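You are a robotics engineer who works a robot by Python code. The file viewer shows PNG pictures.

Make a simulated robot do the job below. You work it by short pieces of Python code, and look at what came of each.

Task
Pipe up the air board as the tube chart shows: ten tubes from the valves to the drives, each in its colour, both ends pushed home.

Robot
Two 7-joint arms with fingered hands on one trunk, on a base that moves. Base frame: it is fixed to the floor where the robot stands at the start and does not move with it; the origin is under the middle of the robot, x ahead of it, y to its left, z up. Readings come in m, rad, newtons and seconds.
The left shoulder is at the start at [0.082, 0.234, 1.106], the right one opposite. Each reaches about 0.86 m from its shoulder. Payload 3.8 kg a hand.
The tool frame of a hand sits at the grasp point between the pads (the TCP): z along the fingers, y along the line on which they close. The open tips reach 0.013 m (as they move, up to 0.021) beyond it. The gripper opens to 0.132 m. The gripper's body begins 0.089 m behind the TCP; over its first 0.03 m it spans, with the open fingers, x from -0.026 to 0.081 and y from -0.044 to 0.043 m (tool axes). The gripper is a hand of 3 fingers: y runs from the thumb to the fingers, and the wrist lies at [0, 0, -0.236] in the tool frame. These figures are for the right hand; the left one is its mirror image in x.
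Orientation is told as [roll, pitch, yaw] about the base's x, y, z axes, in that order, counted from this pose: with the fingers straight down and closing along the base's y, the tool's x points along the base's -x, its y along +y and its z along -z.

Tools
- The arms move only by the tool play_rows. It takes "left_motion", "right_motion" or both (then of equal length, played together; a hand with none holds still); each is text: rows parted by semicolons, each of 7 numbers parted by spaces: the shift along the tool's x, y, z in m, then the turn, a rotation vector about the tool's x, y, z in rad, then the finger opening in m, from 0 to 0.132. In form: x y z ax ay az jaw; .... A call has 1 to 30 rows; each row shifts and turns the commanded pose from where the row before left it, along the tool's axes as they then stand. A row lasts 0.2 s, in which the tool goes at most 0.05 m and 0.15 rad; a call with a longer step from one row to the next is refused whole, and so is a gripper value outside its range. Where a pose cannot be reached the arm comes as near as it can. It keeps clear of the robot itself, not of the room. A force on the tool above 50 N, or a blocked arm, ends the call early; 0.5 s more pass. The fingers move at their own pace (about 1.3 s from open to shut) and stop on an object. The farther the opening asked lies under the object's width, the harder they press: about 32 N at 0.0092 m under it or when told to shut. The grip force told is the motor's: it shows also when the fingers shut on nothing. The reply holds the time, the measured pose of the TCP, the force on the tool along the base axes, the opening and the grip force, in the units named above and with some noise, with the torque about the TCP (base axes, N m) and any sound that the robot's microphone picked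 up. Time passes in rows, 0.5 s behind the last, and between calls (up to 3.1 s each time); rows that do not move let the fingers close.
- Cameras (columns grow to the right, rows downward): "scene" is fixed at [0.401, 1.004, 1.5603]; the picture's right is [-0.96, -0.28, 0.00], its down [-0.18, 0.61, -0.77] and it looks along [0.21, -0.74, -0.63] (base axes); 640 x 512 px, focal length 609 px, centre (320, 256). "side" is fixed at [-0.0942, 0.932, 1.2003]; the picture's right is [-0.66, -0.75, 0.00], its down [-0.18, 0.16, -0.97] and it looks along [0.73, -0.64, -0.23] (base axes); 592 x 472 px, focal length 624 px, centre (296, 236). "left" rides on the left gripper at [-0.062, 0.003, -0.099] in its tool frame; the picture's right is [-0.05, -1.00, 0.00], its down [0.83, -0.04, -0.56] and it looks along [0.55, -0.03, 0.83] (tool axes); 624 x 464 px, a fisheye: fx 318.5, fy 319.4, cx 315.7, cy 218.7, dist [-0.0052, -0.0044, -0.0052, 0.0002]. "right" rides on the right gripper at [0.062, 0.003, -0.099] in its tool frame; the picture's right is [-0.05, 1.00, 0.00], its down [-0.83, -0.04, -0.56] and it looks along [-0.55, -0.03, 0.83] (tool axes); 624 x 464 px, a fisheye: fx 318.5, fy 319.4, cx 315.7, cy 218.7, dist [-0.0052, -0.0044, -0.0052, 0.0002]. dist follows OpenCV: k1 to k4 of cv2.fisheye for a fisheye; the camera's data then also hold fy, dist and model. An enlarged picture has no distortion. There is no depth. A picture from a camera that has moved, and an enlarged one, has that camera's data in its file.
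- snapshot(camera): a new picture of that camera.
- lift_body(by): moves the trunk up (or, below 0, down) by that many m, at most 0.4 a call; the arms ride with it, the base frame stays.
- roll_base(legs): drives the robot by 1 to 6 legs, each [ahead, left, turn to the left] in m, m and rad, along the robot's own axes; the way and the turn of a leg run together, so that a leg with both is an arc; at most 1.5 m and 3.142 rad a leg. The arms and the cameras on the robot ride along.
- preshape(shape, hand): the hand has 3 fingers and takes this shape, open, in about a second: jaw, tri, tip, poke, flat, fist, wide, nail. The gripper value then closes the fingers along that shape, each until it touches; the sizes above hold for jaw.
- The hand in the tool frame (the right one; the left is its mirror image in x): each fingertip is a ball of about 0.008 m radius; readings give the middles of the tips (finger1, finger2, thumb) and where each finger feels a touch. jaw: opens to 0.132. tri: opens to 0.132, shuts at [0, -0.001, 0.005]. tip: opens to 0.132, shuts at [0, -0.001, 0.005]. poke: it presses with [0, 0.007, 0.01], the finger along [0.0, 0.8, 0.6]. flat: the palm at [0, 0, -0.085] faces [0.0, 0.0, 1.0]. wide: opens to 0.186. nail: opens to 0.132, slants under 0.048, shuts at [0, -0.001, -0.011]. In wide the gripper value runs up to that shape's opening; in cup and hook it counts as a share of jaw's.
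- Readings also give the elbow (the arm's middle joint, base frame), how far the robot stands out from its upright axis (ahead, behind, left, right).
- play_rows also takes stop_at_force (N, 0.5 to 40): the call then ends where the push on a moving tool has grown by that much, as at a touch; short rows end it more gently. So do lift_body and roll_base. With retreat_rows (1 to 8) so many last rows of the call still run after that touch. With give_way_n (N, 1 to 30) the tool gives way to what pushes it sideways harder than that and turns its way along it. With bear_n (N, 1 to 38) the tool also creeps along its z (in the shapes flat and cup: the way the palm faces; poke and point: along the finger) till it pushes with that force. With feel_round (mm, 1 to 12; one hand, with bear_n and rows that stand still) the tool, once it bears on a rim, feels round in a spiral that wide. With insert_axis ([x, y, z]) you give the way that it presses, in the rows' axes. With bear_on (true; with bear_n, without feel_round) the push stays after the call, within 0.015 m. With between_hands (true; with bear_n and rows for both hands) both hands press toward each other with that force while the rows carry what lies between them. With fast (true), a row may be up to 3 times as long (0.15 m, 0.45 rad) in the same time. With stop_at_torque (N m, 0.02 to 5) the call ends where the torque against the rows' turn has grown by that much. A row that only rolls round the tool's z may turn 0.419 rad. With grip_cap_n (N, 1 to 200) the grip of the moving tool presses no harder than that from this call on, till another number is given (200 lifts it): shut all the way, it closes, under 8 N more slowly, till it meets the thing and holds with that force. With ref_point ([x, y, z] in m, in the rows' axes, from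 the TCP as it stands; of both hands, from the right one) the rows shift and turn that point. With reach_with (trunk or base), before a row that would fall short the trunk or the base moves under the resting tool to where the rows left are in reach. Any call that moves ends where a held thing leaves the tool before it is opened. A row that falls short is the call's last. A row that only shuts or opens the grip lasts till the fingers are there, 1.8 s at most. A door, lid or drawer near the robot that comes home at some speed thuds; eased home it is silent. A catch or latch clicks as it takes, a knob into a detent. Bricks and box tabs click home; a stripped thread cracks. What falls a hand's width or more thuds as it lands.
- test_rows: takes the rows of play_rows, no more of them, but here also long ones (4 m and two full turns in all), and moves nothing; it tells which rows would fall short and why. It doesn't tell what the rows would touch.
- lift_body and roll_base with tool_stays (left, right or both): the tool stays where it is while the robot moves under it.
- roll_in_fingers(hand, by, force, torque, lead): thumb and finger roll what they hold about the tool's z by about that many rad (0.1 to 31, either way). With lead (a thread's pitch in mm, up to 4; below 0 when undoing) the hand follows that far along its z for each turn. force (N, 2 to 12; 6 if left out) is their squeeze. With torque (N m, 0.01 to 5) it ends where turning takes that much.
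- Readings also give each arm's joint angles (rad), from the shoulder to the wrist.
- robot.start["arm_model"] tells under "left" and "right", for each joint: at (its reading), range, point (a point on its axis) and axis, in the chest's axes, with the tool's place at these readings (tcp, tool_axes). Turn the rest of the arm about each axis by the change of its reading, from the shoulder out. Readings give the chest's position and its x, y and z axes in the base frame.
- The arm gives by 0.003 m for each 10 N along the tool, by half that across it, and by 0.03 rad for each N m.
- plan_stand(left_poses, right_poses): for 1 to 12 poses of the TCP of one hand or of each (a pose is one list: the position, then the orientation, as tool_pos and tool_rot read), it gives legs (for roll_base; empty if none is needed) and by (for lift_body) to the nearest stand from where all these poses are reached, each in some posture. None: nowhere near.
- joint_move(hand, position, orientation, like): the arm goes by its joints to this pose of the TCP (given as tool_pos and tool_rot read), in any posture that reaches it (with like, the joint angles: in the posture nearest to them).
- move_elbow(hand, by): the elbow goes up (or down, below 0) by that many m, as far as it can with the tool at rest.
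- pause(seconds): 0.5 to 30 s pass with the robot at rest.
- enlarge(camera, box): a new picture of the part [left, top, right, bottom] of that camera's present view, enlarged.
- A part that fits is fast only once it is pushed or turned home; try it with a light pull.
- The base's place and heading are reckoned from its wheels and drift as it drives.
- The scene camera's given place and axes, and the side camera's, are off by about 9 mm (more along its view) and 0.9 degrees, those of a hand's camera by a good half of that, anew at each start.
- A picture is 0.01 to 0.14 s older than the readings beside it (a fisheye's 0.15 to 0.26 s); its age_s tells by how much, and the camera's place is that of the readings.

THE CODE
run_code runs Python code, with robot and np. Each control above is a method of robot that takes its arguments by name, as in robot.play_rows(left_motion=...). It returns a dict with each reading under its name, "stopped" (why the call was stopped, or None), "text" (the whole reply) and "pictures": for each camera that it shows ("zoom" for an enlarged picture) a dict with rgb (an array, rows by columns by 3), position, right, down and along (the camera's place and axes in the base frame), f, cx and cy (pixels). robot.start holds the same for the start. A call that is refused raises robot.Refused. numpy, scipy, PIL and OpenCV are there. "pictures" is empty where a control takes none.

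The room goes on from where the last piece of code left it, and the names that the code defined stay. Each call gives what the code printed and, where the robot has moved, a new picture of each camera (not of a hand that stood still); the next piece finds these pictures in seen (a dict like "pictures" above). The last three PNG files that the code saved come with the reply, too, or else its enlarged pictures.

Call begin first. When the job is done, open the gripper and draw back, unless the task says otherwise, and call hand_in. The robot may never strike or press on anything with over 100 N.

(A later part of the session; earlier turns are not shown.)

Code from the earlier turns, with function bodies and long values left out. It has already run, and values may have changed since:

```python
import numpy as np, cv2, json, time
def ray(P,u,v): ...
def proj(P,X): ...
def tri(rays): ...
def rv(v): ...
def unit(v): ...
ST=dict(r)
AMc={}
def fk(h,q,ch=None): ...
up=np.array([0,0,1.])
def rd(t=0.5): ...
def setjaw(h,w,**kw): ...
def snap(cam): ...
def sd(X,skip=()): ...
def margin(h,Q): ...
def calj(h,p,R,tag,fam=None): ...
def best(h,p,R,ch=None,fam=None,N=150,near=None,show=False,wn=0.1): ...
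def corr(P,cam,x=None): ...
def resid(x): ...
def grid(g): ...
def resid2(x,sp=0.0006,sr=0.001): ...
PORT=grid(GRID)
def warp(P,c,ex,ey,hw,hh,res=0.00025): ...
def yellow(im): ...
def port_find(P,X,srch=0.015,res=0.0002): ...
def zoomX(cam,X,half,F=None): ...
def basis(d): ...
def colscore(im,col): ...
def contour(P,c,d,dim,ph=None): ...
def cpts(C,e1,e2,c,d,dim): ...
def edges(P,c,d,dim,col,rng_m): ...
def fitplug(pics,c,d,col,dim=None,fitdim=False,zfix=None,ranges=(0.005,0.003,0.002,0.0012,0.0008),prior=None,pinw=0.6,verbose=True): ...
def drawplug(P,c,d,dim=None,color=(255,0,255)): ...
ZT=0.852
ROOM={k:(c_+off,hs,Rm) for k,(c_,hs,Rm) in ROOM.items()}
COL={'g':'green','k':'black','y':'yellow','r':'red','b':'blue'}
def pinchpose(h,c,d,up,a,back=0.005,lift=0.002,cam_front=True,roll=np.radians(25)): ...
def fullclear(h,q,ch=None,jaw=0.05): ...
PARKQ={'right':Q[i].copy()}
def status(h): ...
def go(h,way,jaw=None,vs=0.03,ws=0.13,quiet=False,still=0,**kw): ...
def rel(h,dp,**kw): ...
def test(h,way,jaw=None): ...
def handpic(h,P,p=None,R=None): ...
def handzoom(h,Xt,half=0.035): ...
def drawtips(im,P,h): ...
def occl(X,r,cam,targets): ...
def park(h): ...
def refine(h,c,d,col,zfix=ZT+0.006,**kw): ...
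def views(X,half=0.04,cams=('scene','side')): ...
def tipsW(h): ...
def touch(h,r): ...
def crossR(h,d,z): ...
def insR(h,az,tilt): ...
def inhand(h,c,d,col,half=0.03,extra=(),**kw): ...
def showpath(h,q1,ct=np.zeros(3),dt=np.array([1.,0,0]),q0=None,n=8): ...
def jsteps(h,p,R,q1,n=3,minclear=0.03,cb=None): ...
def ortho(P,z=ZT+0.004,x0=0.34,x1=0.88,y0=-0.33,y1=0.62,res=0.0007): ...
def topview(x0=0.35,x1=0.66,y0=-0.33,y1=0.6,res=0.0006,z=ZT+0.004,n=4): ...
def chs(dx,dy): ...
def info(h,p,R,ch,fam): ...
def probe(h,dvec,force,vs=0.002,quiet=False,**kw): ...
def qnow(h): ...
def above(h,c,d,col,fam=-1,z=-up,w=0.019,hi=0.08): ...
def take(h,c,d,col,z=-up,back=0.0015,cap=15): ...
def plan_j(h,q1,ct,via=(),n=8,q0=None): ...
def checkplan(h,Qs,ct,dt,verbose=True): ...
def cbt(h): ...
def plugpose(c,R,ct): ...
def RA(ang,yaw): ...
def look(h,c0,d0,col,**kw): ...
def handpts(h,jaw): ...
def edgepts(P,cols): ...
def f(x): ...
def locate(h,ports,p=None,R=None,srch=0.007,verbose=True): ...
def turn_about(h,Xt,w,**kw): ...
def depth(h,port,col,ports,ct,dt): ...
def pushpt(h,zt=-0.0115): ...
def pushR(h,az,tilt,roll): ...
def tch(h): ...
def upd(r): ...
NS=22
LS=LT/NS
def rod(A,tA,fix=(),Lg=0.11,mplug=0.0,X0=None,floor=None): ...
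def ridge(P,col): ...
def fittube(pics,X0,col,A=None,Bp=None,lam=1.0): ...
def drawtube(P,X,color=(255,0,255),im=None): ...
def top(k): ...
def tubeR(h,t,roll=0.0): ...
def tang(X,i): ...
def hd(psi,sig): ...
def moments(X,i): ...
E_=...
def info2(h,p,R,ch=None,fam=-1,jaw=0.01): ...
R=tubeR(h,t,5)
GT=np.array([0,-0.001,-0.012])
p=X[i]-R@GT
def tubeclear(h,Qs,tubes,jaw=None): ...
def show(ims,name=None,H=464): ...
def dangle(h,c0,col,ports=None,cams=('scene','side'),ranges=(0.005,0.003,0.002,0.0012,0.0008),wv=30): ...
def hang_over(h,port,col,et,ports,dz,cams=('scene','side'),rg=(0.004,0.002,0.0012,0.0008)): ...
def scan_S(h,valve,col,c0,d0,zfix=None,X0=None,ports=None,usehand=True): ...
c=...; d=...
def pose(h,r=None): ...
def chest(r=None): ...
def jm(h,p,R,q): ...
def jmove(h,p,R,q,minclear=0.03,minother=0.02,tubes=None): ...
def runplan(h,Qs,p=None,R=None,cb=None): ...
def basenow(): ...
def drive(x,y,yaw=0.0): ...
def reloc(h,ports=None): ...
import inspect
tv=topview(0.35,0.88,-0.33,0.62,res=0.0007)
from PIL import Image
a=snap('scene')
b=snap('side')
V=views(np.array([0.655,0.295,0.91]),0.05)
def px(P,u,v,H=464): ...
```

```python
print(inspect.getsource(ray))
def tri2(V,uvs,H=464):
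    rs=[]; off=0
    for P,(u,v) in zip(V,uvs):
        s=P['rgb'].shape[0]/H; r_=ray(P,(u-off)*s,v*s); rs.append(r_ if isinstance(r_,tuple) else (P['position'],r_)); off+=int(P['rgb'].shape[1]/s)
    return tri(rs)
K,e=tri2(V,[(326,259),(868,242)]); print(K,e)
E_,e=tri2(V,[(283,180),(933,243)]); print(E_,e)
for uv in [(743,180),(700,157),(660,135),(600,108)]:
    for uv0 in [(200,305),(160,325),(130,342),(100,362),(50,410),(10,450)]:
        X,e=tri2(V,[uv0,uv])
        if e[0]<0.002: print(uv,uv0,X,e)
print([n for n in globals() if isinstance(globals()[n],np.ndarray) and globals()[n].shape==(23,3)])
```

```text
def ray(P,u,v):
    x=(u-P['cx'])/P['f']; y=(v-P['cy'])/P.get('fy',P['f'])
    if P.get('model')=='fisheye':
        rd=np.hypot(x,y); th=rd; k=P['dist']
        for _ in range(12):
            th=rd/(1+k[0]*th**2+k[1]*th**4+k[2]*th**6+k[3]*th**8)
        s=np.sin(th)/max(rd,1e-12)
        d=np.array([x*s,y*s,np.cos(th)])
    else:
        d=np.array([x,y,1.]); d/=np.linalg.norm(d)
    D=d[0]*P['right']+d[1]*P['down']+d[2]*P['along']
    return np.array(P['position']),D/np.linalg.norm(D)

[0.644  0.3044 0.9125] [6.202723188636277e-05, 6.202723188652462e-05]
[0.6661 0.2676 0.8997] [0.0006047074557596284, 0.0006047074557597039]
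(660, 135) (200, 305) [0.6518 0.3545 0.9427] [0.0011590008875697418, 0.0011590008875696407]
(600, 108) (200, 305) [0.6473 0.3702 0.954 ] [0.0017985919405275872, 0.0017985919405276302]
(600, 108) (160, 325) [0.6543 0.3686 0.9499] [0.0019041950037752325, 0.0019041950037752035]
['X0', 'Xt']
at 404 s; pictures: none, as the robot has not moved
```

```python
t1=unit(K-np.array([0.652,0.3545,0.9427])); t2=unit(E_-K); tm=unit(t1+t2); yb=unit(t2-t1); zb=np.cross(tm,yb); zb*=-np.sign(zb[2])
Rk=np.array([np.cross(yb,zb),yb,zb]).T; print(Rk)
print(fk('left',PARKQ['left'])[0])
park('left')
h='right'; ct=np.array([0,-0.003,-0.0112]); pk=K-Rk@ct
qd=best(h,pk,Rk,show=True,near=qnow(h),wn=0.03); q=best(h,pk-0.05*zb,Rk,near=qd,wn=0.3,show=True)
setjaw(h,0.02); jmove(h,pk-0.05*zb,Rk,q)
print(test(h,(pk,Rk)))
```

```text
[[-0.1902  0.9404  0.2819]
 [ 0.8861  0.0408  0.4617]
 [ 0.4227  0.3376 -0.8411]]
[0.6751 0.5993 1.3147]
jmove left 0.093 wall 0.203 stopped None [2.297, 1.676, -0.885, 1.552, 1.588, -1.613, -1.196] err [ 0.5 -0.4  0.5]
right [ 2.21  0.73 -1.66  1.8   1.45 -0.77  1.54] marg 0.72 clear 0.117 elbow [ 0.53 -0.08  1.19]
right [ 2.37  0.83 -1.73  1.89  1.58 -0.73  1.52] marg 0.60 clear 0.146 elbow [ 0.51 -0.1   1.23]
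jmove right 0.039 chart 0.329 stopped None [2.346, 0.829, -1.717, 1.892, 1.569, -0.737, 1.522] err [-0.3 -0.4  0.3]
every row is in reach
at 410 s; pictures: scene, right, left, side
```

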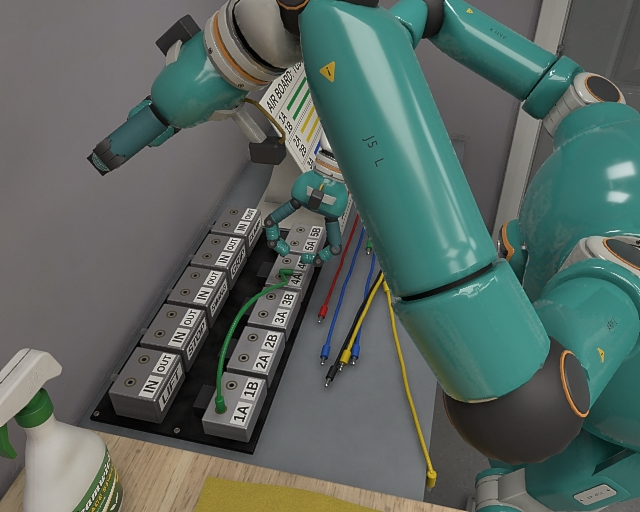

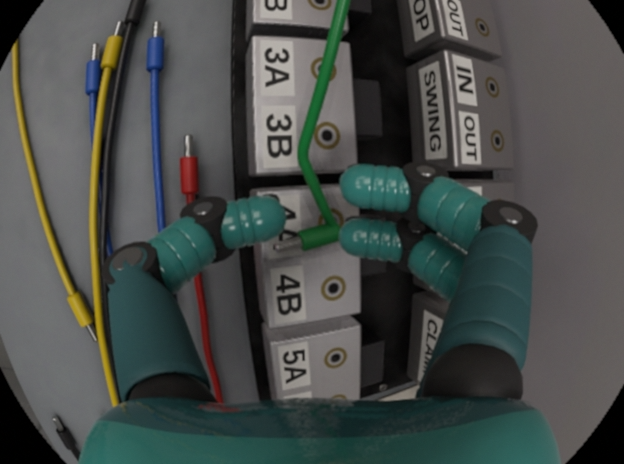

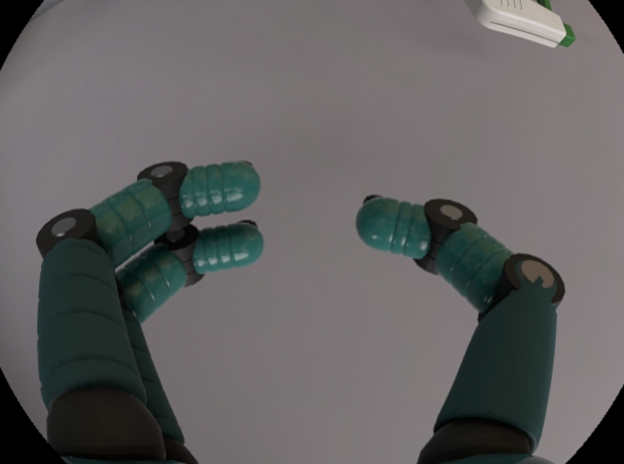

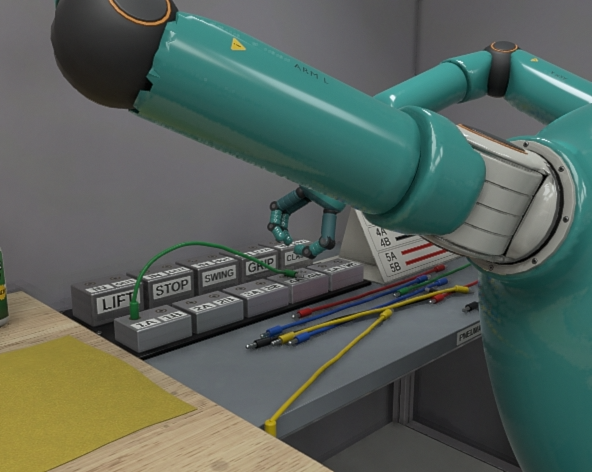

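```python
rd()
pt,Rt=locate(h,['3A','3B','4B','5A','SWING_OUT','SWING_IN']); dp=pt-pose(h)[0]
go(h,(pk-dp-0.012*zb,Rk),quiet=True)
probe(h,0.012*zb,2); rd()
pt,Rt=locate(h,['3A','3B','4B','5A','SWING_OUT','SWING_IN'])
V=views(K,0.04); P=handzoom(h,ct,0.035); Pw=handpic(h,P,pt,Rt)
def mark(P,Xs,col=(255,0,0),r=4):
    im=P['rgb'].copy()
    for X in Xs:
        u,v=proj(P,np.array(X)); cv2.circle(im,(int(u),int(v)),r,col,1,cv2.LINE_AA)
    return im
tp=[pt+Rt@np.array(t) for t in ST[h+'_fingertips']]
print(Rt.T@(K-pt))
show([mark(Q,tp+[K]) for Q in V+[Pw]])
```

```text
locate [('3A', 0.68), ('3B', 0.86), ('4B', 0.95), ('5A', 0.95), ('SWING_OUT', 0.94), ('SWING_IN', 0.94)] dp [1.3 0.3 0.7] dr [ 0.06 -0.1  -0.23] res 0.06
probe 12.0 of 12.0 mm free F [-0.5, 0.3, -0.9] touch None []
locate [('3A', 0.65), ('4B', 0.94), ('SWING_OUT', 0.92), ('SWING_IN', 0.92)] dp [1.9 1.5 1.3] dr [ 0.05 -0.1  -0.26] res 0.21
[-0.0009 -0.003  -0.0114]
at 413 s; pictures: scene, right, side, v0017.png
```

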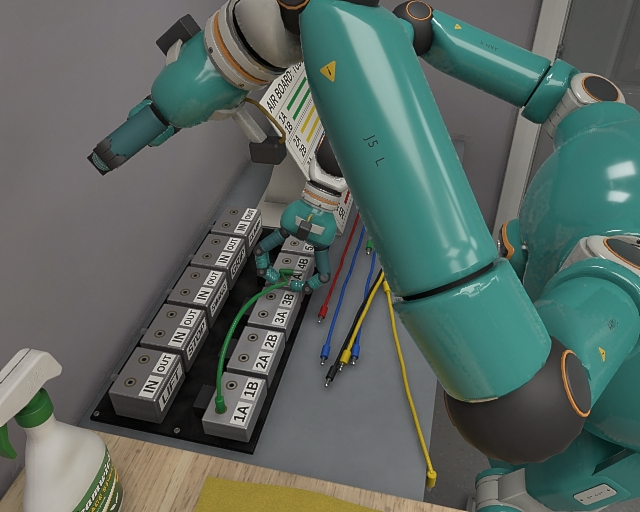

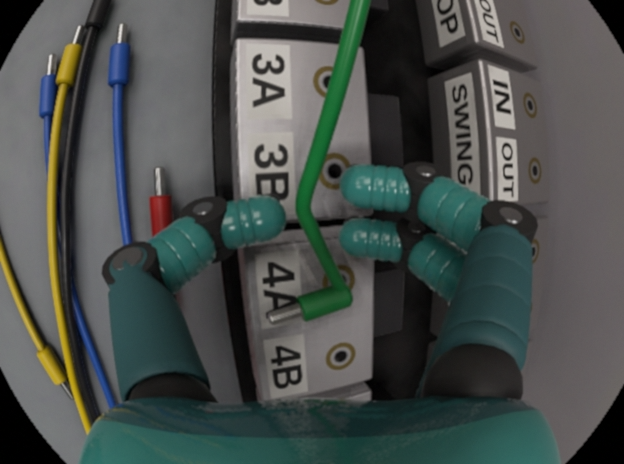

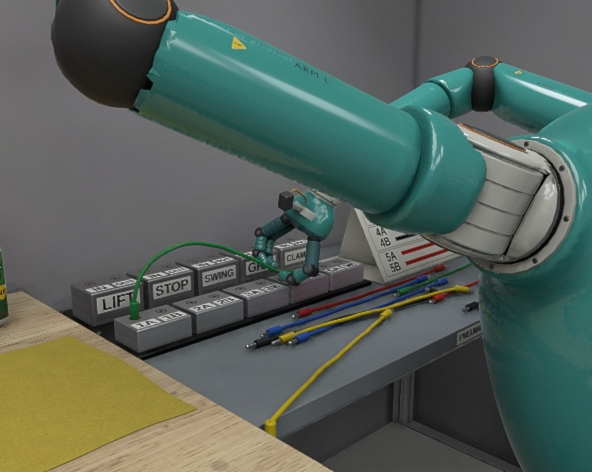

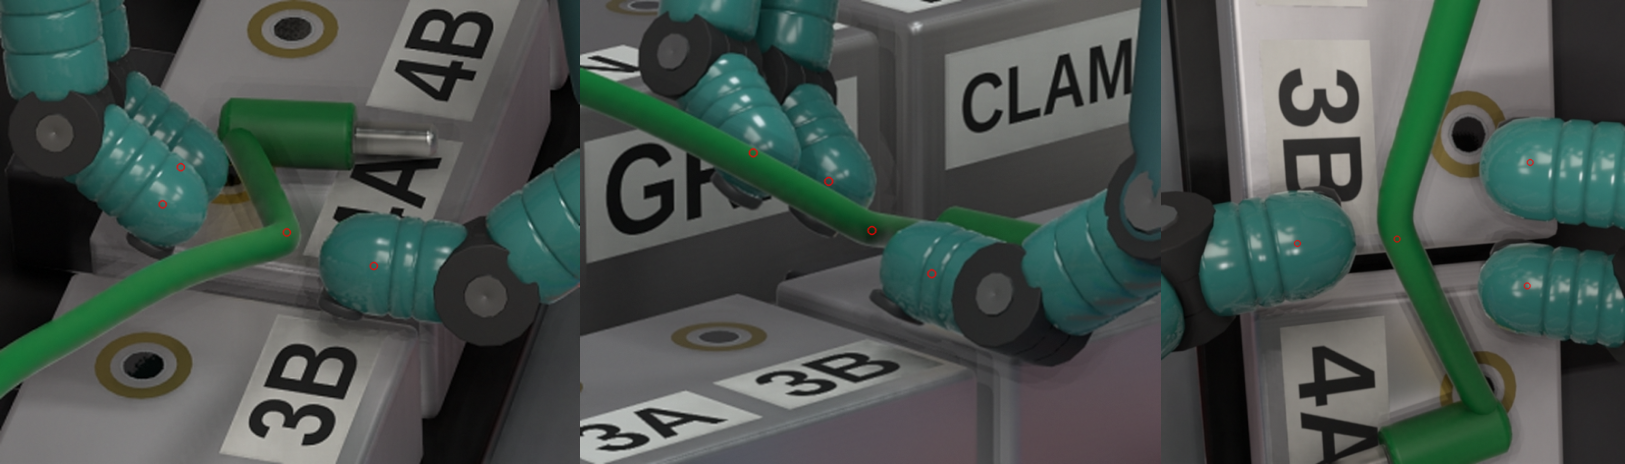

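```python
rel(h,0.0015*Rk[:,0],quiet=True)
ims=[]
for w in (0.012,0.008,0.0045,0.016):
    setjaw(h,w,grip_cap_n=8); rd(); print(w,ST[h+'_grip_width'],ST[h+'_grasp_force'],ST[h+'_touch']); ims.append(handzoom(h,ct,0.035)['rgb'])
show(ims,H=360)
```

```text
0.012 0.0119 0.0 None
0.008 0.0075 3.3 None
0.0045 0.003 1.7 None
0.016 0.0151 0.1 None
at 419 s; pictures: scene, right, side, v0018.png
```

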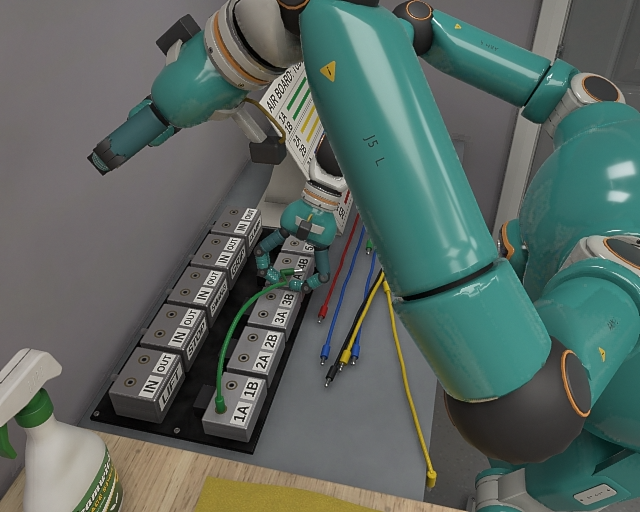

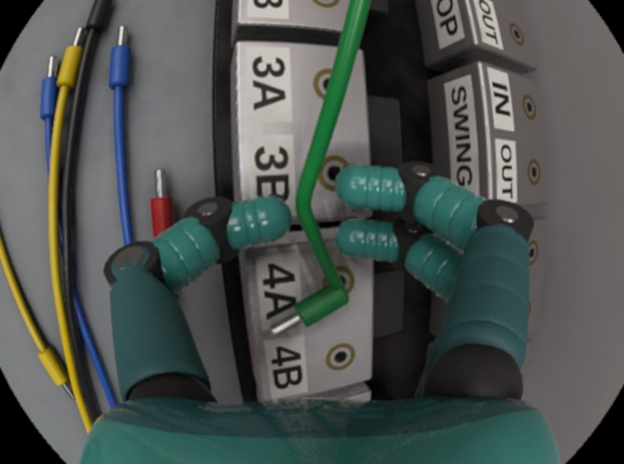

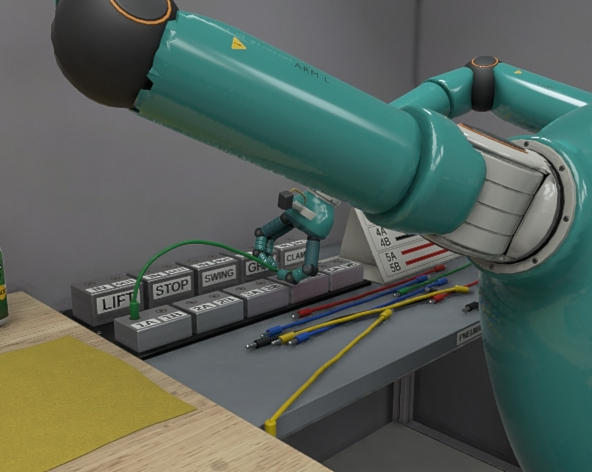

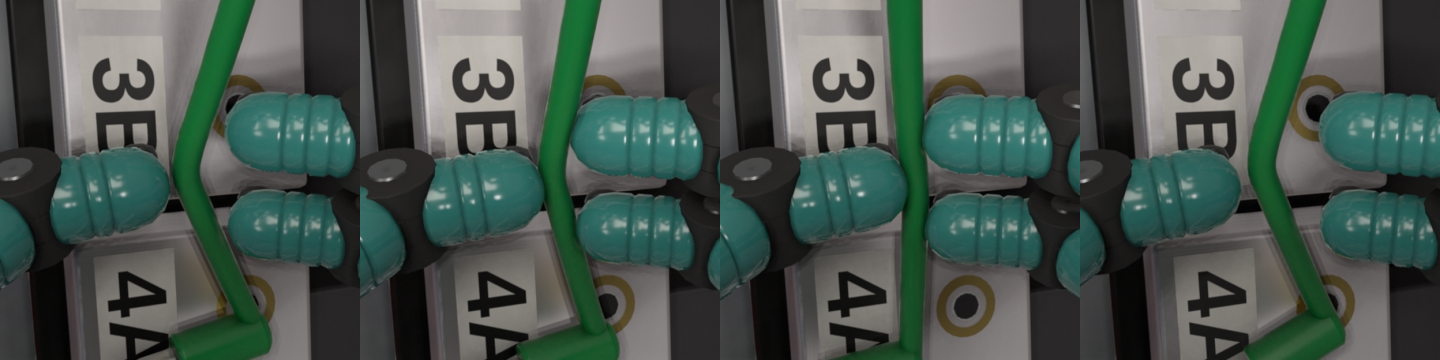

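```python
ims=[]
for w in (0.003,0.016,0.0023,0.016):
    setjaw(h,w,grip_cap_n=8); rd(1.0); print(w,ST[h+'_grip_width'],ST[h+'_grasp_force'],ST[h+'_fingertips']); ims.append(handzoom(h,ct,0.035)['rgb'])
show(ims,H=360)
```

```text
0.003 0.0057 7.9 [[0.0121, 0.0105, -0.0127], [-0.0119, 0.0104, -0.0113], [-0.0007, -0.0105, -0.013]]
0.016 0.0158 0.1 [[0.0104, 0.0161, -0.0116], [-0.0115, 0.0166, -0.0098], [-0.0004, -0.0168, -0.0123]]
0.0023 0.0 8.1 [[0.0117, 0.0038, -0.0102], [-0.0119, 0.0058, -0.0112], [0.0002, -0.0127, -0.0107]]
0.016 0.0172 0.1 [[0.0127, 0.0161, -0.0107], [-0.0115, 0.0161, -0.0103], [-0.001, -0.0174, -0.0118]]
at 427 s; pictures: scene, side, v0019.png
```

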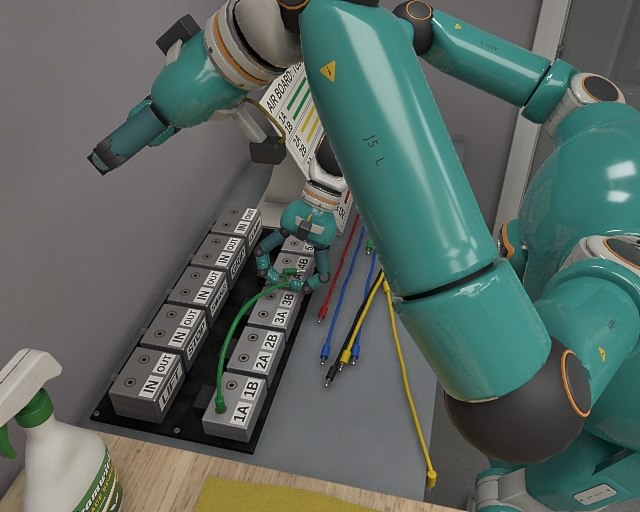

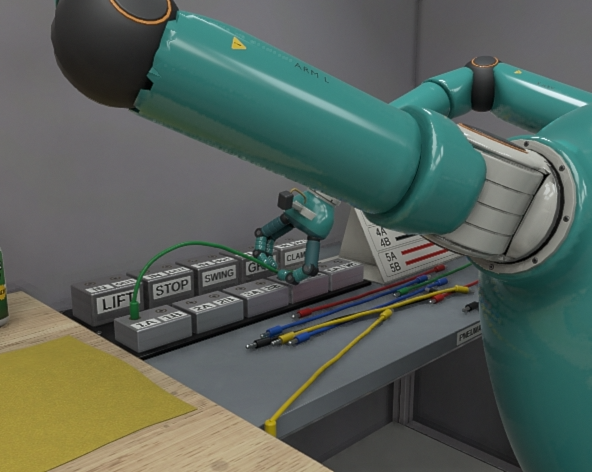

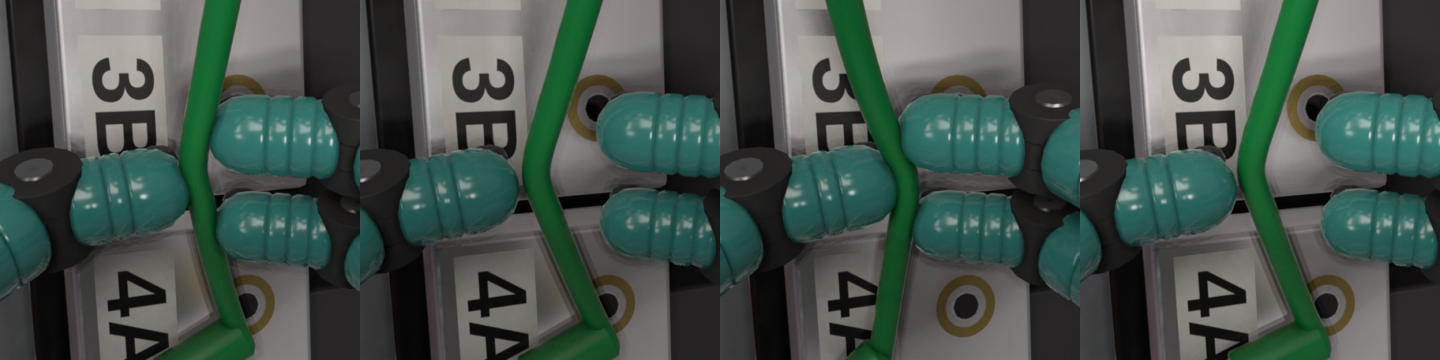

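```python
ims=[]
for w,t in ((0.0,15),(0.016,1)):
    setjaw(h,w,grip_cap_n=8); rd(t); print(w,ST[h+'_grip_width'],ST[h+'_grasp_force'],ST[h+'_fingertips']); ims.append(handzoom(h,ct,0.035)['rgb'])
show(ims,H=360)
```

```text
0.0 0.0 7.7 [[0.0118, 0.0037, -0.0102], [-0.0122, 0.0044, -0.0112], [-0.0003, -0.0126, -0.0112]]
0.016 0.0157 0.0 [[0.0123, 0.0171, -0.0108], [-0.0124, 0.0156, -0.011], [0.0009, -0.0171, -0.0123]]
at 445 s; pictures: scene, side, v0020.png
```

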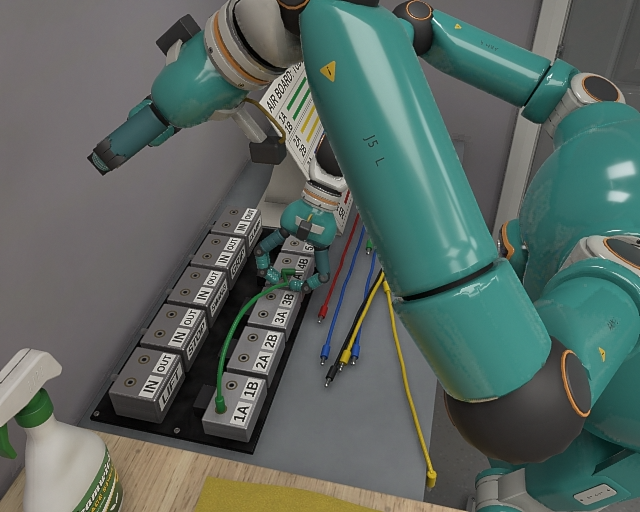

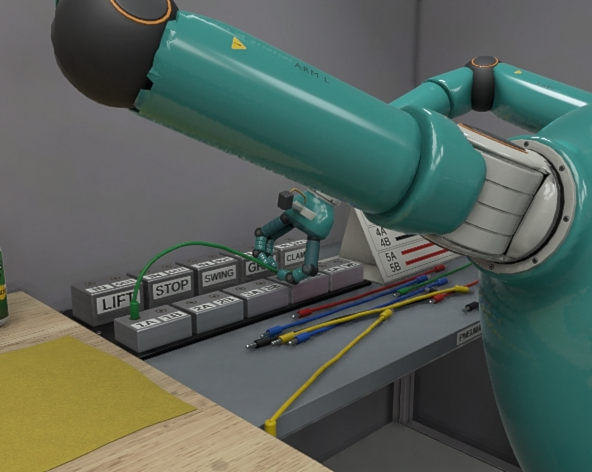

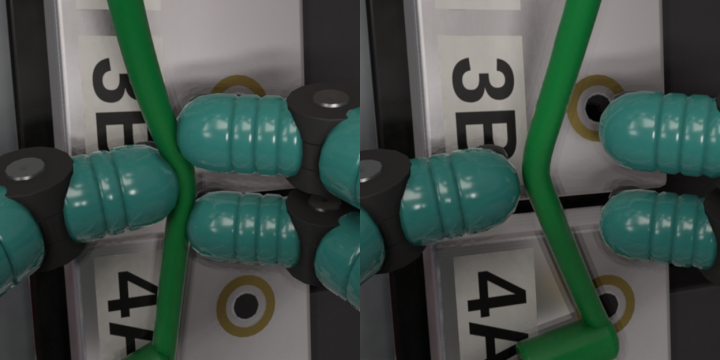

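```python
ims=[]
for w,t,cap in ((0.0,1,16),(0.016,1,16),(0.0,1,30),(0.016,1,30)):
    setjaw(h,w,grip_cap_n=cap); rd(t); print(w,ST[h+'_grip_width'],ST[h+'_grasp_force'],ST[h+'_fingertips']); ims.append(handzoom(h,ct,0.035)['rgb'])
show(ims,H=360)
```

```text
0.0 0.0001 16.2 [[0.0123, 0.0034, -0.0106], [-0.0115, 0.0026, -0.0117], [-0.0006, -0.0134, -0.0113]]
0.016 0.0173 0.1 [[0.0121, 0.0168, -0.0107], [-0.0121, 0.0161, -0.0119], [0.0001, -0.0169, -0.0123]]
0.0 0.0001 29.9 [[0.0119, 0.003, -0.0113], [-0.0125, 0.0021, -0.0136], [-0.0005, -0.0107, -0.0122]]
0.016 0.0164 0.1 [[0.0117, 0.0163, -0.0113], [-0.0117, 0.0159, -0.0113], [-0.0002, -0.0175, -0.0116]]
at 454 s; pictures: scene, side, v0021.png
```

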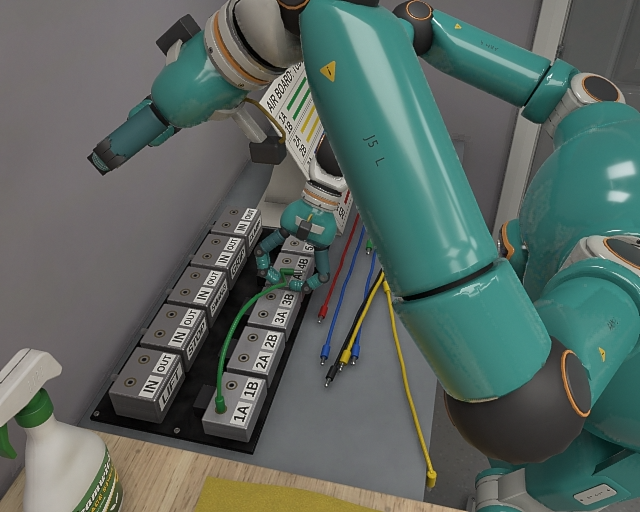

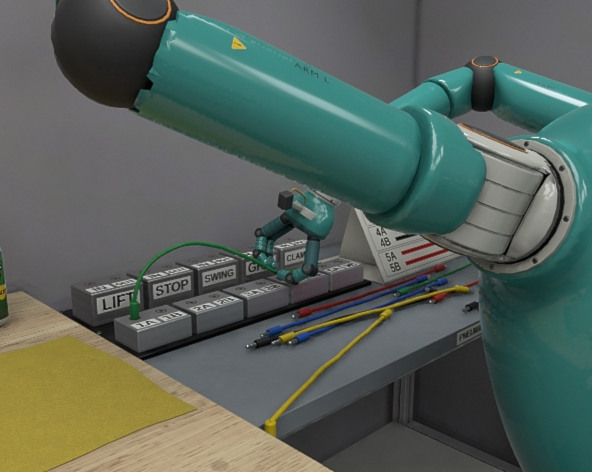

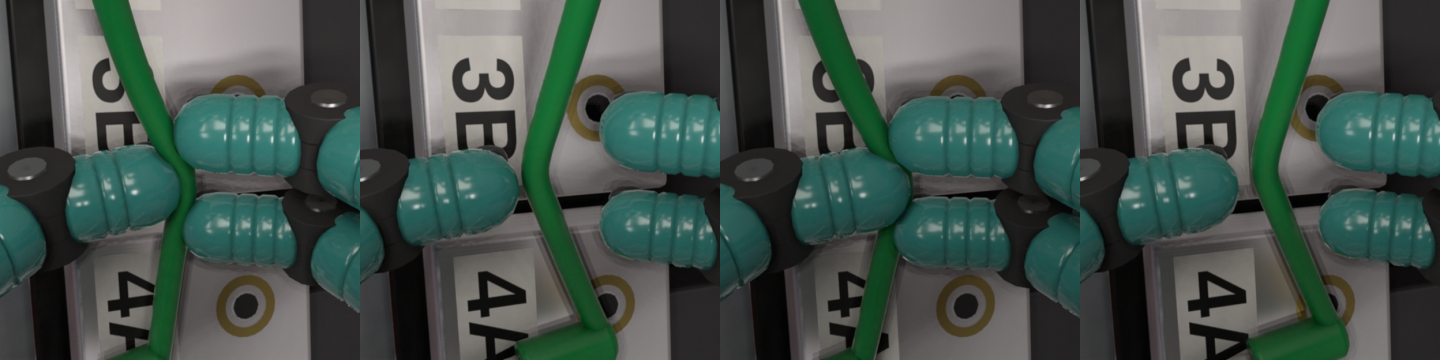

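```python
setjaw(h,0.02,grip_cap_n=200); rel(h,-0.05*zb,quiet=True); rd()
pt,Rt=locate(h,['3A','3B','4B','5A','SWING_OUT','SWING_IN'])
c0=np.array([0.656,0.263,0.898]); d0=unit([-0.92,-0.35,0])
Pw=handpic(h,handzoom(h,Rt.T@(c0-pt),0.03),pt,Rt); pics=[Pw]+views(c0,0.035,('scene',))
c,d,_,inl=fitplug(pics,c0,d0,'green' if 'green' in COL else list(COL)[0],zfix=0.898,ranges=(0.007,0.005,0.003,0.002,0.001))
print(list(COL))
show([drawplug(P,c,d) for P in pics])
R=crossR(h,unit([d[0],d[1],0]),-up); p=np.array([c[0],c[1],0.889])
for fam in (1,-1):
    print(fam); best(h,p,R,fam=fam,show=True)
    for az in (0,25):
        for tl in (5,12):
            Ri=insR(h,az,tl); pi_,_=plugpose(PORT['STOP_OUT']+[0,0,0.026],Ri,np.array([0,0,-0.008])); print(az,tl,end=' '); best(h,pi_,Ri,fam=fam,show=True)
```

```text
locate [('3A', 0.67), ('3B', 0.83), ('4B', 0.94), ('5A', 0.94), ('SWING_OUT', 0.93), ('SWING_IN', 0.93)] dp [0.4 1.  1.7] dr [ 0.11 -0.03 -0.18] res 0.15
Traceback (most recent call last):
  File "code92", line 5, in <module>
    c,d,_,inl=fitplug(pics,c0,d0,'green' if 'green' in COL else list(COL)[0],zfix=0.898,ranges=(0.007,0.005,0.003,0.002,0.001))
              ~~~~~~~^^^^^^^^^^^^^^^^^^^^^^^^^^^^^^^^^^^^^^^^^^^^^^^^^^^^^^^^^^^^^^^^^^^^^^^^^^^^^^^^^^^^^^^^^^^^^^^^^^^^^^^^^^
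  File "code19", line 74, in fitplug
    E=[edges(P,c,d,dim,col,rg) for P in pics]; a,b=basis(d)
       ~~~~~^^^^^^^^^^^^^^^^^^
  File "code19", line 58, in edges
    cs=colscore(prof,col); teal=np.clip((np.minimum(prof[...,1],prof[...,2])-prof[...,0])/(prof.sum(-1)/3+12)/0.3,0,1)*(np.abs(prof[...,1]-prof[...,2])<0.2*prof[...,1]+3)
  File "code19", line 24, in colscore
    return np.clip(v,0,1)
                   ^
UnboundLocalError: cannot access local variable 'v' where it is not associated with a value
at 456 s; pictures: scene, right, side, 955_zoom.png, 956_zoom.png, 957_zoom.png
```

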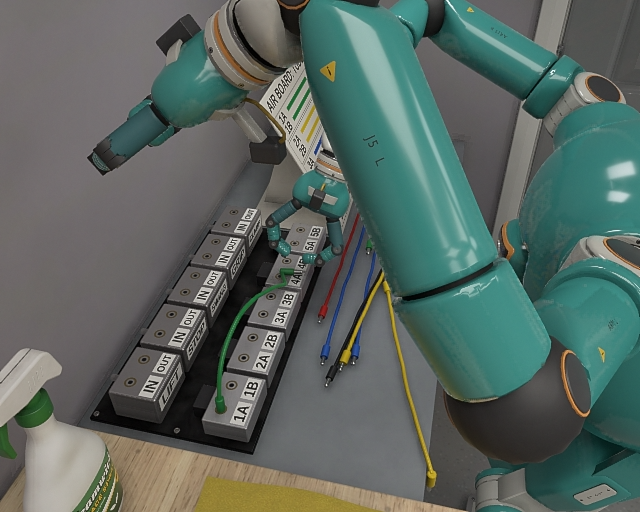

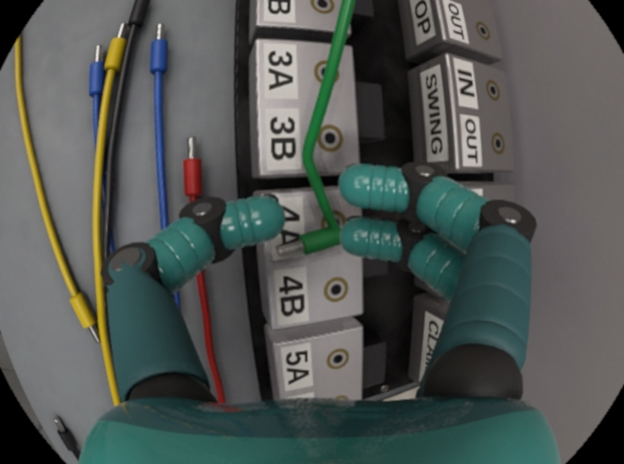

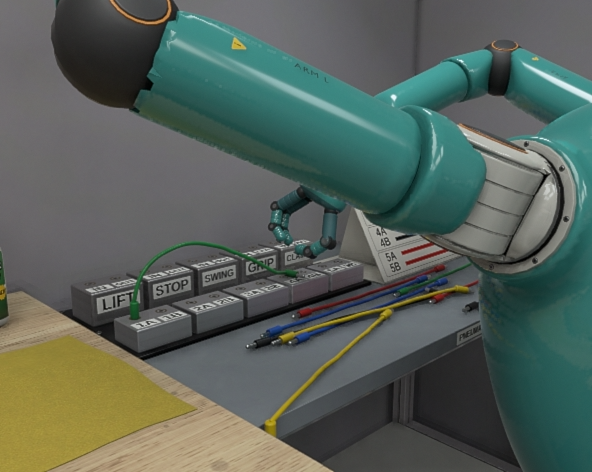

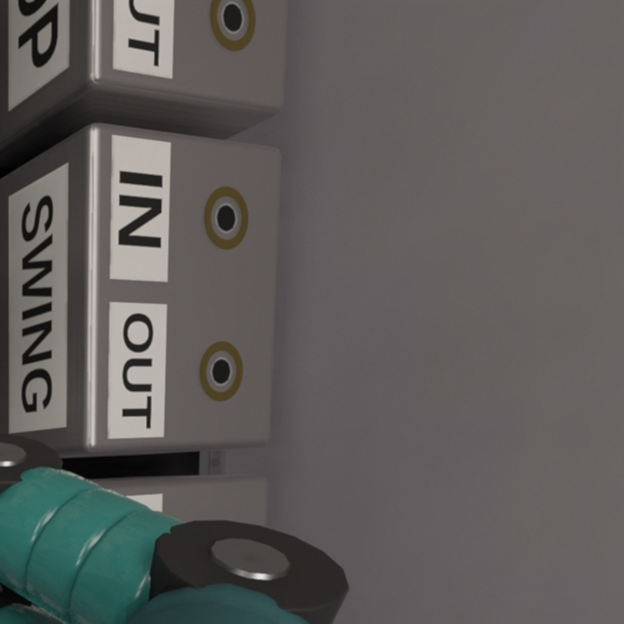

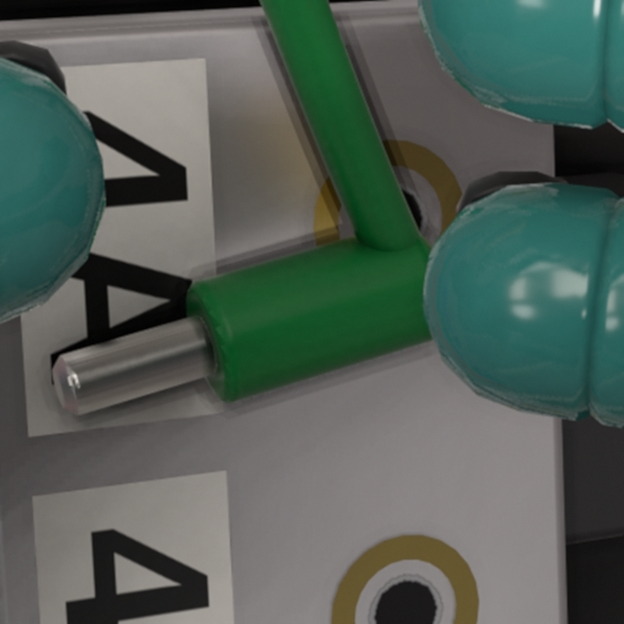

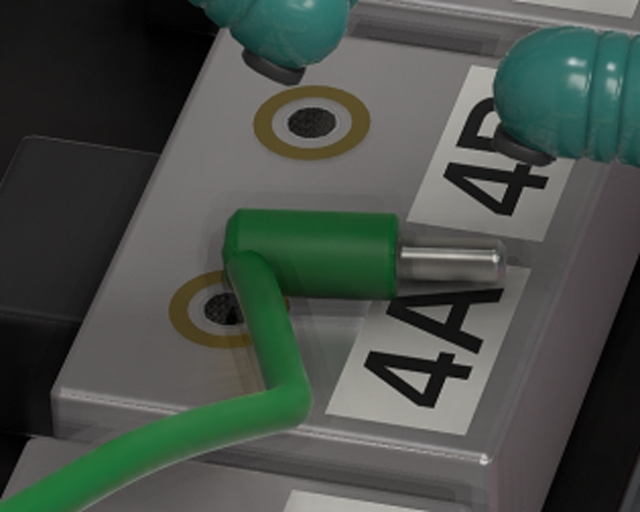

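```python
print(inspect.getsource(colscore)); print(COL)
c,d,_,inl=fitplug(pics,c0,d0,'g',zfix=0.898,ranges=(0.007,0.005,0.003,0.002,0.001))
show([drawplug(P,c,d) for P in pics],H=300)
R=crossR(h,unit([d[0],d[1],0]),-up); p=np.array([c[0],c[1],0.889])
for fam in (1,-1):
    print(fam); best(h,p,R,fam=fam,show=True)
    for az in (0,25):
        for tl in (5,12):
            Ri=insR(h,az,tl); pi_,_=plugpose(PORT['STOP_OUT']+[0,0,0.026],Ri,np.array([0,0,-0.008])); print(az,tl,end=' '); best(h,pi_,Ri,fam=fam,show=True)
print(AMc[h]['lo'],AMc[h]['hi'])
```

```text
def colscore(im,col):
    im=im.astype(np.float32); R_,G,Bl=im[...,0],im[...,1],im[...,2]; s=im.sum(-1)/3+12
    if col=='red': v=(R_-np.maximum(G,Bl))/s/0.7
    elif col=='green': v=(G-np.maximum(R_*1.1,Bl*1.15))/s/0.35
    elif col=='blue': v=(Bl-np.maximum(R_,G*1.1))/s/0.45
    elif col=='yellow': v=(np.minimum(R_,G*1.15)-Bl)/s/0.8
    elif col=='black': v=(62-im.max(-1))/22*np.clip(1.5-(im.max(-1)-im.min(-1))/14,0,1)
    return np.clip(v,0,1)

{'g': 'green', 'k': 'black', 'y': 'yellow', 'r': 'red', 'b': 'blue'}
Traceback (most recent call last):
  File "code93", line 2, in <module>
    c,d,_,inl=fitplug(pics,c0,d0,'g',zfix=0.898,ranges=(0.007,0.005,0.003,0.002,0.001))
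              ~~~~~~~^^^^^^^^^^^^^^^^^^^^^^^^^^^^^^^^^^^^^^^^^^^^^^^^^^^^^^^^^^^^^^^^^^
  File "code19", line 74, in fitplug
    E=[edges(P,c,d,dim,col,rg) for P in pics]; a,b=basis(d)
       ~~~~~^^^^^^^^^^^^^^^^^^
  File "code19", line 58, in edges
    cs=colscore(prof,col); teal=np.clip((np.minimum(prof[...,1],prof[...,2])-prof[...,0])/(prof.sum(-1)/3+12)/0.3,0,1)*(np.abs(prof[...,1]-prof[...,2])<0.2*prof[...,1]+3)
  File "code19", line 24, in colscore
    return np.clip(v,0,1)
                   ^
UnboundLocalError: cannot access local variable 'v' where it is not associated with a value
at 456 s; pictures: none, as the robot has not moved
```

```python
c,d,_,inl=fitplug(pics,c0,d0,'green',zfix=0.898,ranges=(0.007,0.005,0.003,0.002,0.001))
show([drawplug(P,c,d) for P in pics],H=300)
R=crossR(h,unit([d[0],d[1],0]),-up); p=np.array([c[0],c[1],0.889])
for fam in (1,-1):
    print(fam); best(h,p,R,fam=fam,show=True)
    for az in (0,25):
        for tl in (5,12):
            Ri=insR(h,az,tl); pi_,_=plugpose(PORT['STOP_OUT']+[0,0,0.026],Ri,np.array([0,0,-0.008])); print(az,tl,end=' '); best(h,pi_,Ri,fam=fam,show=True)
print(AMc[h]['lo'],AMc[h]['hi'])
```

```text
plug green [0.6569 0.2626 0.8979] [-0.9741 -0.2259 -0.0051] inl 80 / 98 
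1
right [ 2.32  0.47 -1.79  1.3  -1.1   1.26 -0.61] marg 0.64 clear 0.108 elbow [0.52 0.01 1.2 ]
0 5 right [ 2.21 -0.17 -2.07  0.85 -2.57  1.28  0.55] marg 0.23 clear 0.043 elbow [0.47 0.18 1.1 ]
0 12 right [ 2.21 -0.11 -1.93  0.89 -2.55  1.26  0.43] marg 0.29 clear 0.054 elbow [0.48 0.16 1.11]
25 5 right [ 1.56  0.15 -1.09  1.28  2.77  0.93 -0.16] marg 0.09 clear 0.033 elbow [0.5  0.04 0.95]
25 12 right [ 2.45  0.04 -2.33  1.29 -2.76  0.86  0.96] marg 0.10 clear 0.048 elbow [0.48 0.13 1.19]
-1
right [ 2.47  0.42 -2.04  1.29  2.29 -1.11  2.42] marg 0.49 clear 0.106 elbow [0.51 0.03 1.24]
0 5 right [ 2.1  -0.13 -1.84  0.86  0.33 -1.33 -2.71] marg 0.28 clear 0.043 elbow [0.48 0.16 1.07]
0 12 right [ 2.21 -0.11 -1.93  0.89  0.6  -1.25 -2.71] marg 0.29 clear 0.053 elbow [0.48 0.16 1.11]
25 5 right [ 2.19  0.16 -2.    1.28  0.08 -1.04 -2.44] marg 0.56 clear 0.033 elbow [0.52 0.09 1.13]
25 12 right [ 2.28  0.17 -2.04  1.3   0.27 -0.94 -2.48] marg 0.52 clear 0.056 elbow [0.51 0.09 1.15]
[-1.1519 -0.4014 -2.5656  0.0349 -2.8623 -2.0071 -3.002 ] [2.9671 2.5656 2.5656 2.5133 2.8623 2.0071 3.002 ]
at 456 s; pictures: v0022.png
```

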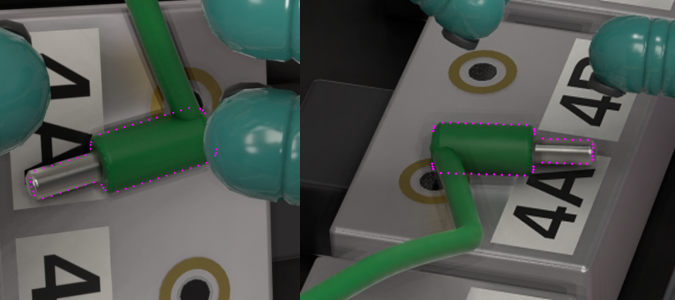

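```python
def above_n(h,c,d,col,zs=ZT,fam=None,w=0.018,hi=0.07,near=None,tubes=None,lo=0.022,ports=None):
    d=unit([d[0],d[1],0]); R=crossR(h,d,-up); p=np.array([c[0],c[1],zs-0.003])
    qd=best(h,p,R,fam=fam,near=qnow(h) if near is None else near,wn=0.02); q=best(h,p+[0,0,hi],R,fam=fam,near=qd,wn=0.2,show=True)
    setjaw(h,w,grip_cap_n=200)
    if jmove(h,p+[0,0,hi],R,q,tubes=tubes) is None: return
    tt=test(h,(p,R))
    if 'every row' not in tt: print(tt); return
    go(h,(p+[0,0,lo],R),still=2,quiet=True); rd()
    c2,d2,im,inl=refine(h,c,d,col,zfix=zs+0.006); return c2,unit([d2[0],d2[1],0]),im
def take_n(h,c,d,col,zs=ZT,back=0.0,cap=15,lift=0.012):
    R=crossR(h,d,-up); p=np.array([c[0],c[1],zs-0.003])-d*back+R[:,1]*0.0007
    go(h,(p+[0,0,0.014],R),quiet=True,vs=0.01)
    r,s=probe(h,[0,0,-0.024],3); print('tips z-zs',np.round((tipsW(h)[:,2]-zs)*1e3,1),'tcp z-zs %.1f'%((pose(h)[0][2]-zs)*1e3))
    if pose(h)[0][2]-zs>-0.0025: print('TOO HIGH'); return None
    rel(h,[0,0,-0.002],quiet=True)
    setjaw(h,0.0,grip_cap_n=5); rel(h,[0,0,lift],vs=0.004,quiet=True)
    r=setjaw(h,0.0,grip_cap_n=cap); r=rd(); print('w',ST[h+'_grip_width'],ST[h+'_grasp_force'],ST[h+'_fingertips'],touch(h,r))
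    sx=1 if h=='left' else -1
    return inhand(h,np.array([sx*back,-0.001,-0.0085]),np.array([sx*1.,0,0]),col,ranges=(0.003,0.002,0.001,0.0008),prior=lambda c,d:[(c[2]+0.008)*500])
for az in (10,25,45):
    for tl in (3,6,9,12):
        Ri=insR(h,az,tl); pi_,_=plugpose(PORT['STOP_OUT']+[0,0,0.021],Ri,np.array([0,0,-0.008])); H=handpts(h,0.012); X=pi_+H[:10,:3]@Ri.T; dd,w_=sd(X); print(az,tl,np.round((dd-H[:10,3]).min(),3),end=' | ')
    print()
o=above_n(h,c,d,'green',zs=0.892,fam=1)
if o: c,d,im=o; show([im])
```

```text
10 3 -0.005 | 10 6 0.001 | 10 9 0.008 | 10 12 0.015 | 
25 3 -0.005 | 25 6 0.001 | 25 9 0.008 | 25 12 0.015 | 
45 3 0.0 | 45 6 0.005 | 45 9 0.011 | 45 12 0.017 | 
right [ 2.39  0.51 -1.69  1.26 -1.08  1.41 -0.63] marg 0.58 clear 0.126 elbow [0.52 0.   1.23]
jmove right 0.05 valves 0.191 stopped None [2.381, 0.511, -1.672, 1.257, -1.096, 1.426, -0.628] err [-0.7  0.7  0.5]
plug green [0.6555 0.2619 0.898 ] [-0.9744 -0.2247 -0.0079] inl 43 / 53 
shift [-1.3668 -0.612   0.0281]
at 462 s; pictures: scene, right, side, v0023.png
```

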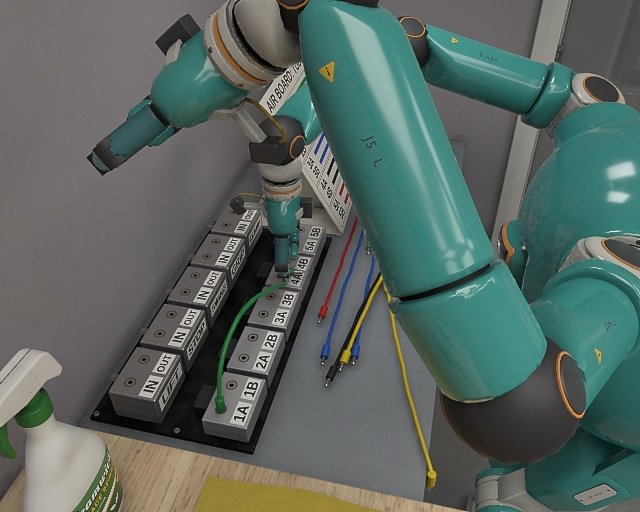

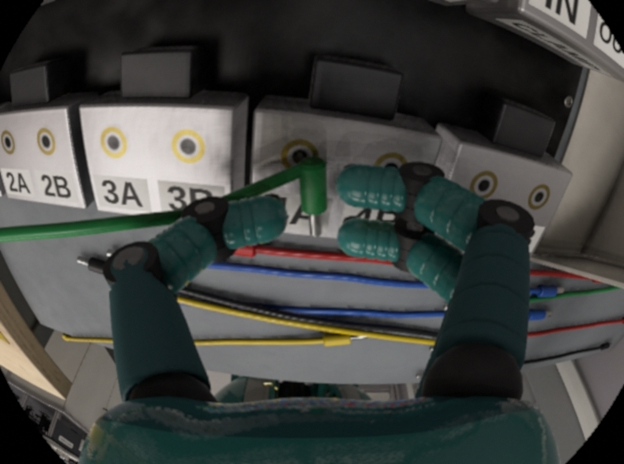

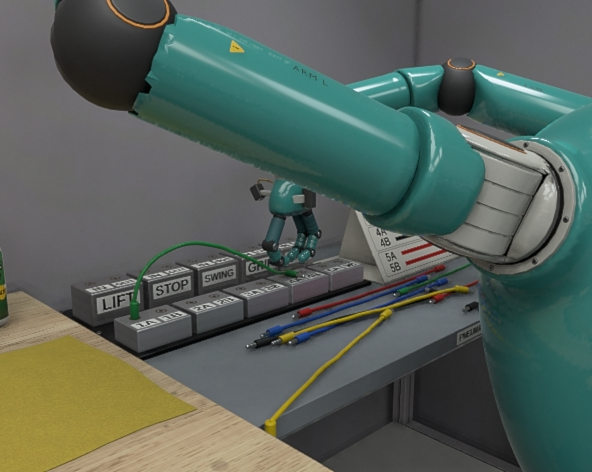

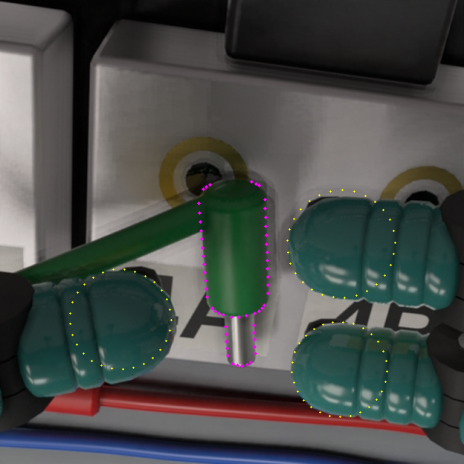

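```python
def align_n(h,c,d2,col,zs=ZT,w=0.028,wc=0.0125):
    R=crossR(h,d2,-up); p=np.array([c[0],c[1],zs-0.003])
    setjaw(h,w); go(h,(p+[0,0,0.02],R),quiet=True); r,s=probe(h,[0,0,-0.026],2); print('tcp z-zs %.1f'%((pose(h)[0][2]-zs)*1e3))
    rel(h,[0,0,0.002],quiet=True)
    for ww in np.arange(w-0.004,wc,-0.004): setjaw(h,ww,grip_cap_n=4)
    setjaw(h,wc,grip_cap_n=4); rd(); setjaw(h,0.02); go(h,(p+[0,0,0.02],R),quiet=True,vs=0.01); rd()
    c2,d2,im,inl=refine(h,c,d2,col,zfix=zs+0.006,ranges=(0.006,0.004,0.002,0.001)); return c2,unit([d2[0],d2[1],0]),im
d2=rv([0,0,np.radians(38)])@d
c,d,im=align_n(h,c,d2,'green',zs=0.892); show([im])
```

```text
probe 22.0 of 26.0 mm stopped F [-0.7, 0.3, 0.7] touch None []
tcp z-zs -5.2
plug green [0.6519 0.2585 0.898 ] [-0.8783 -0.4733 -0.0679] inl 41 / 53 
shift [-3.5799 -3.4171  0.0045]
at 474 s; pictures: scene, right, side, v0024.png
```

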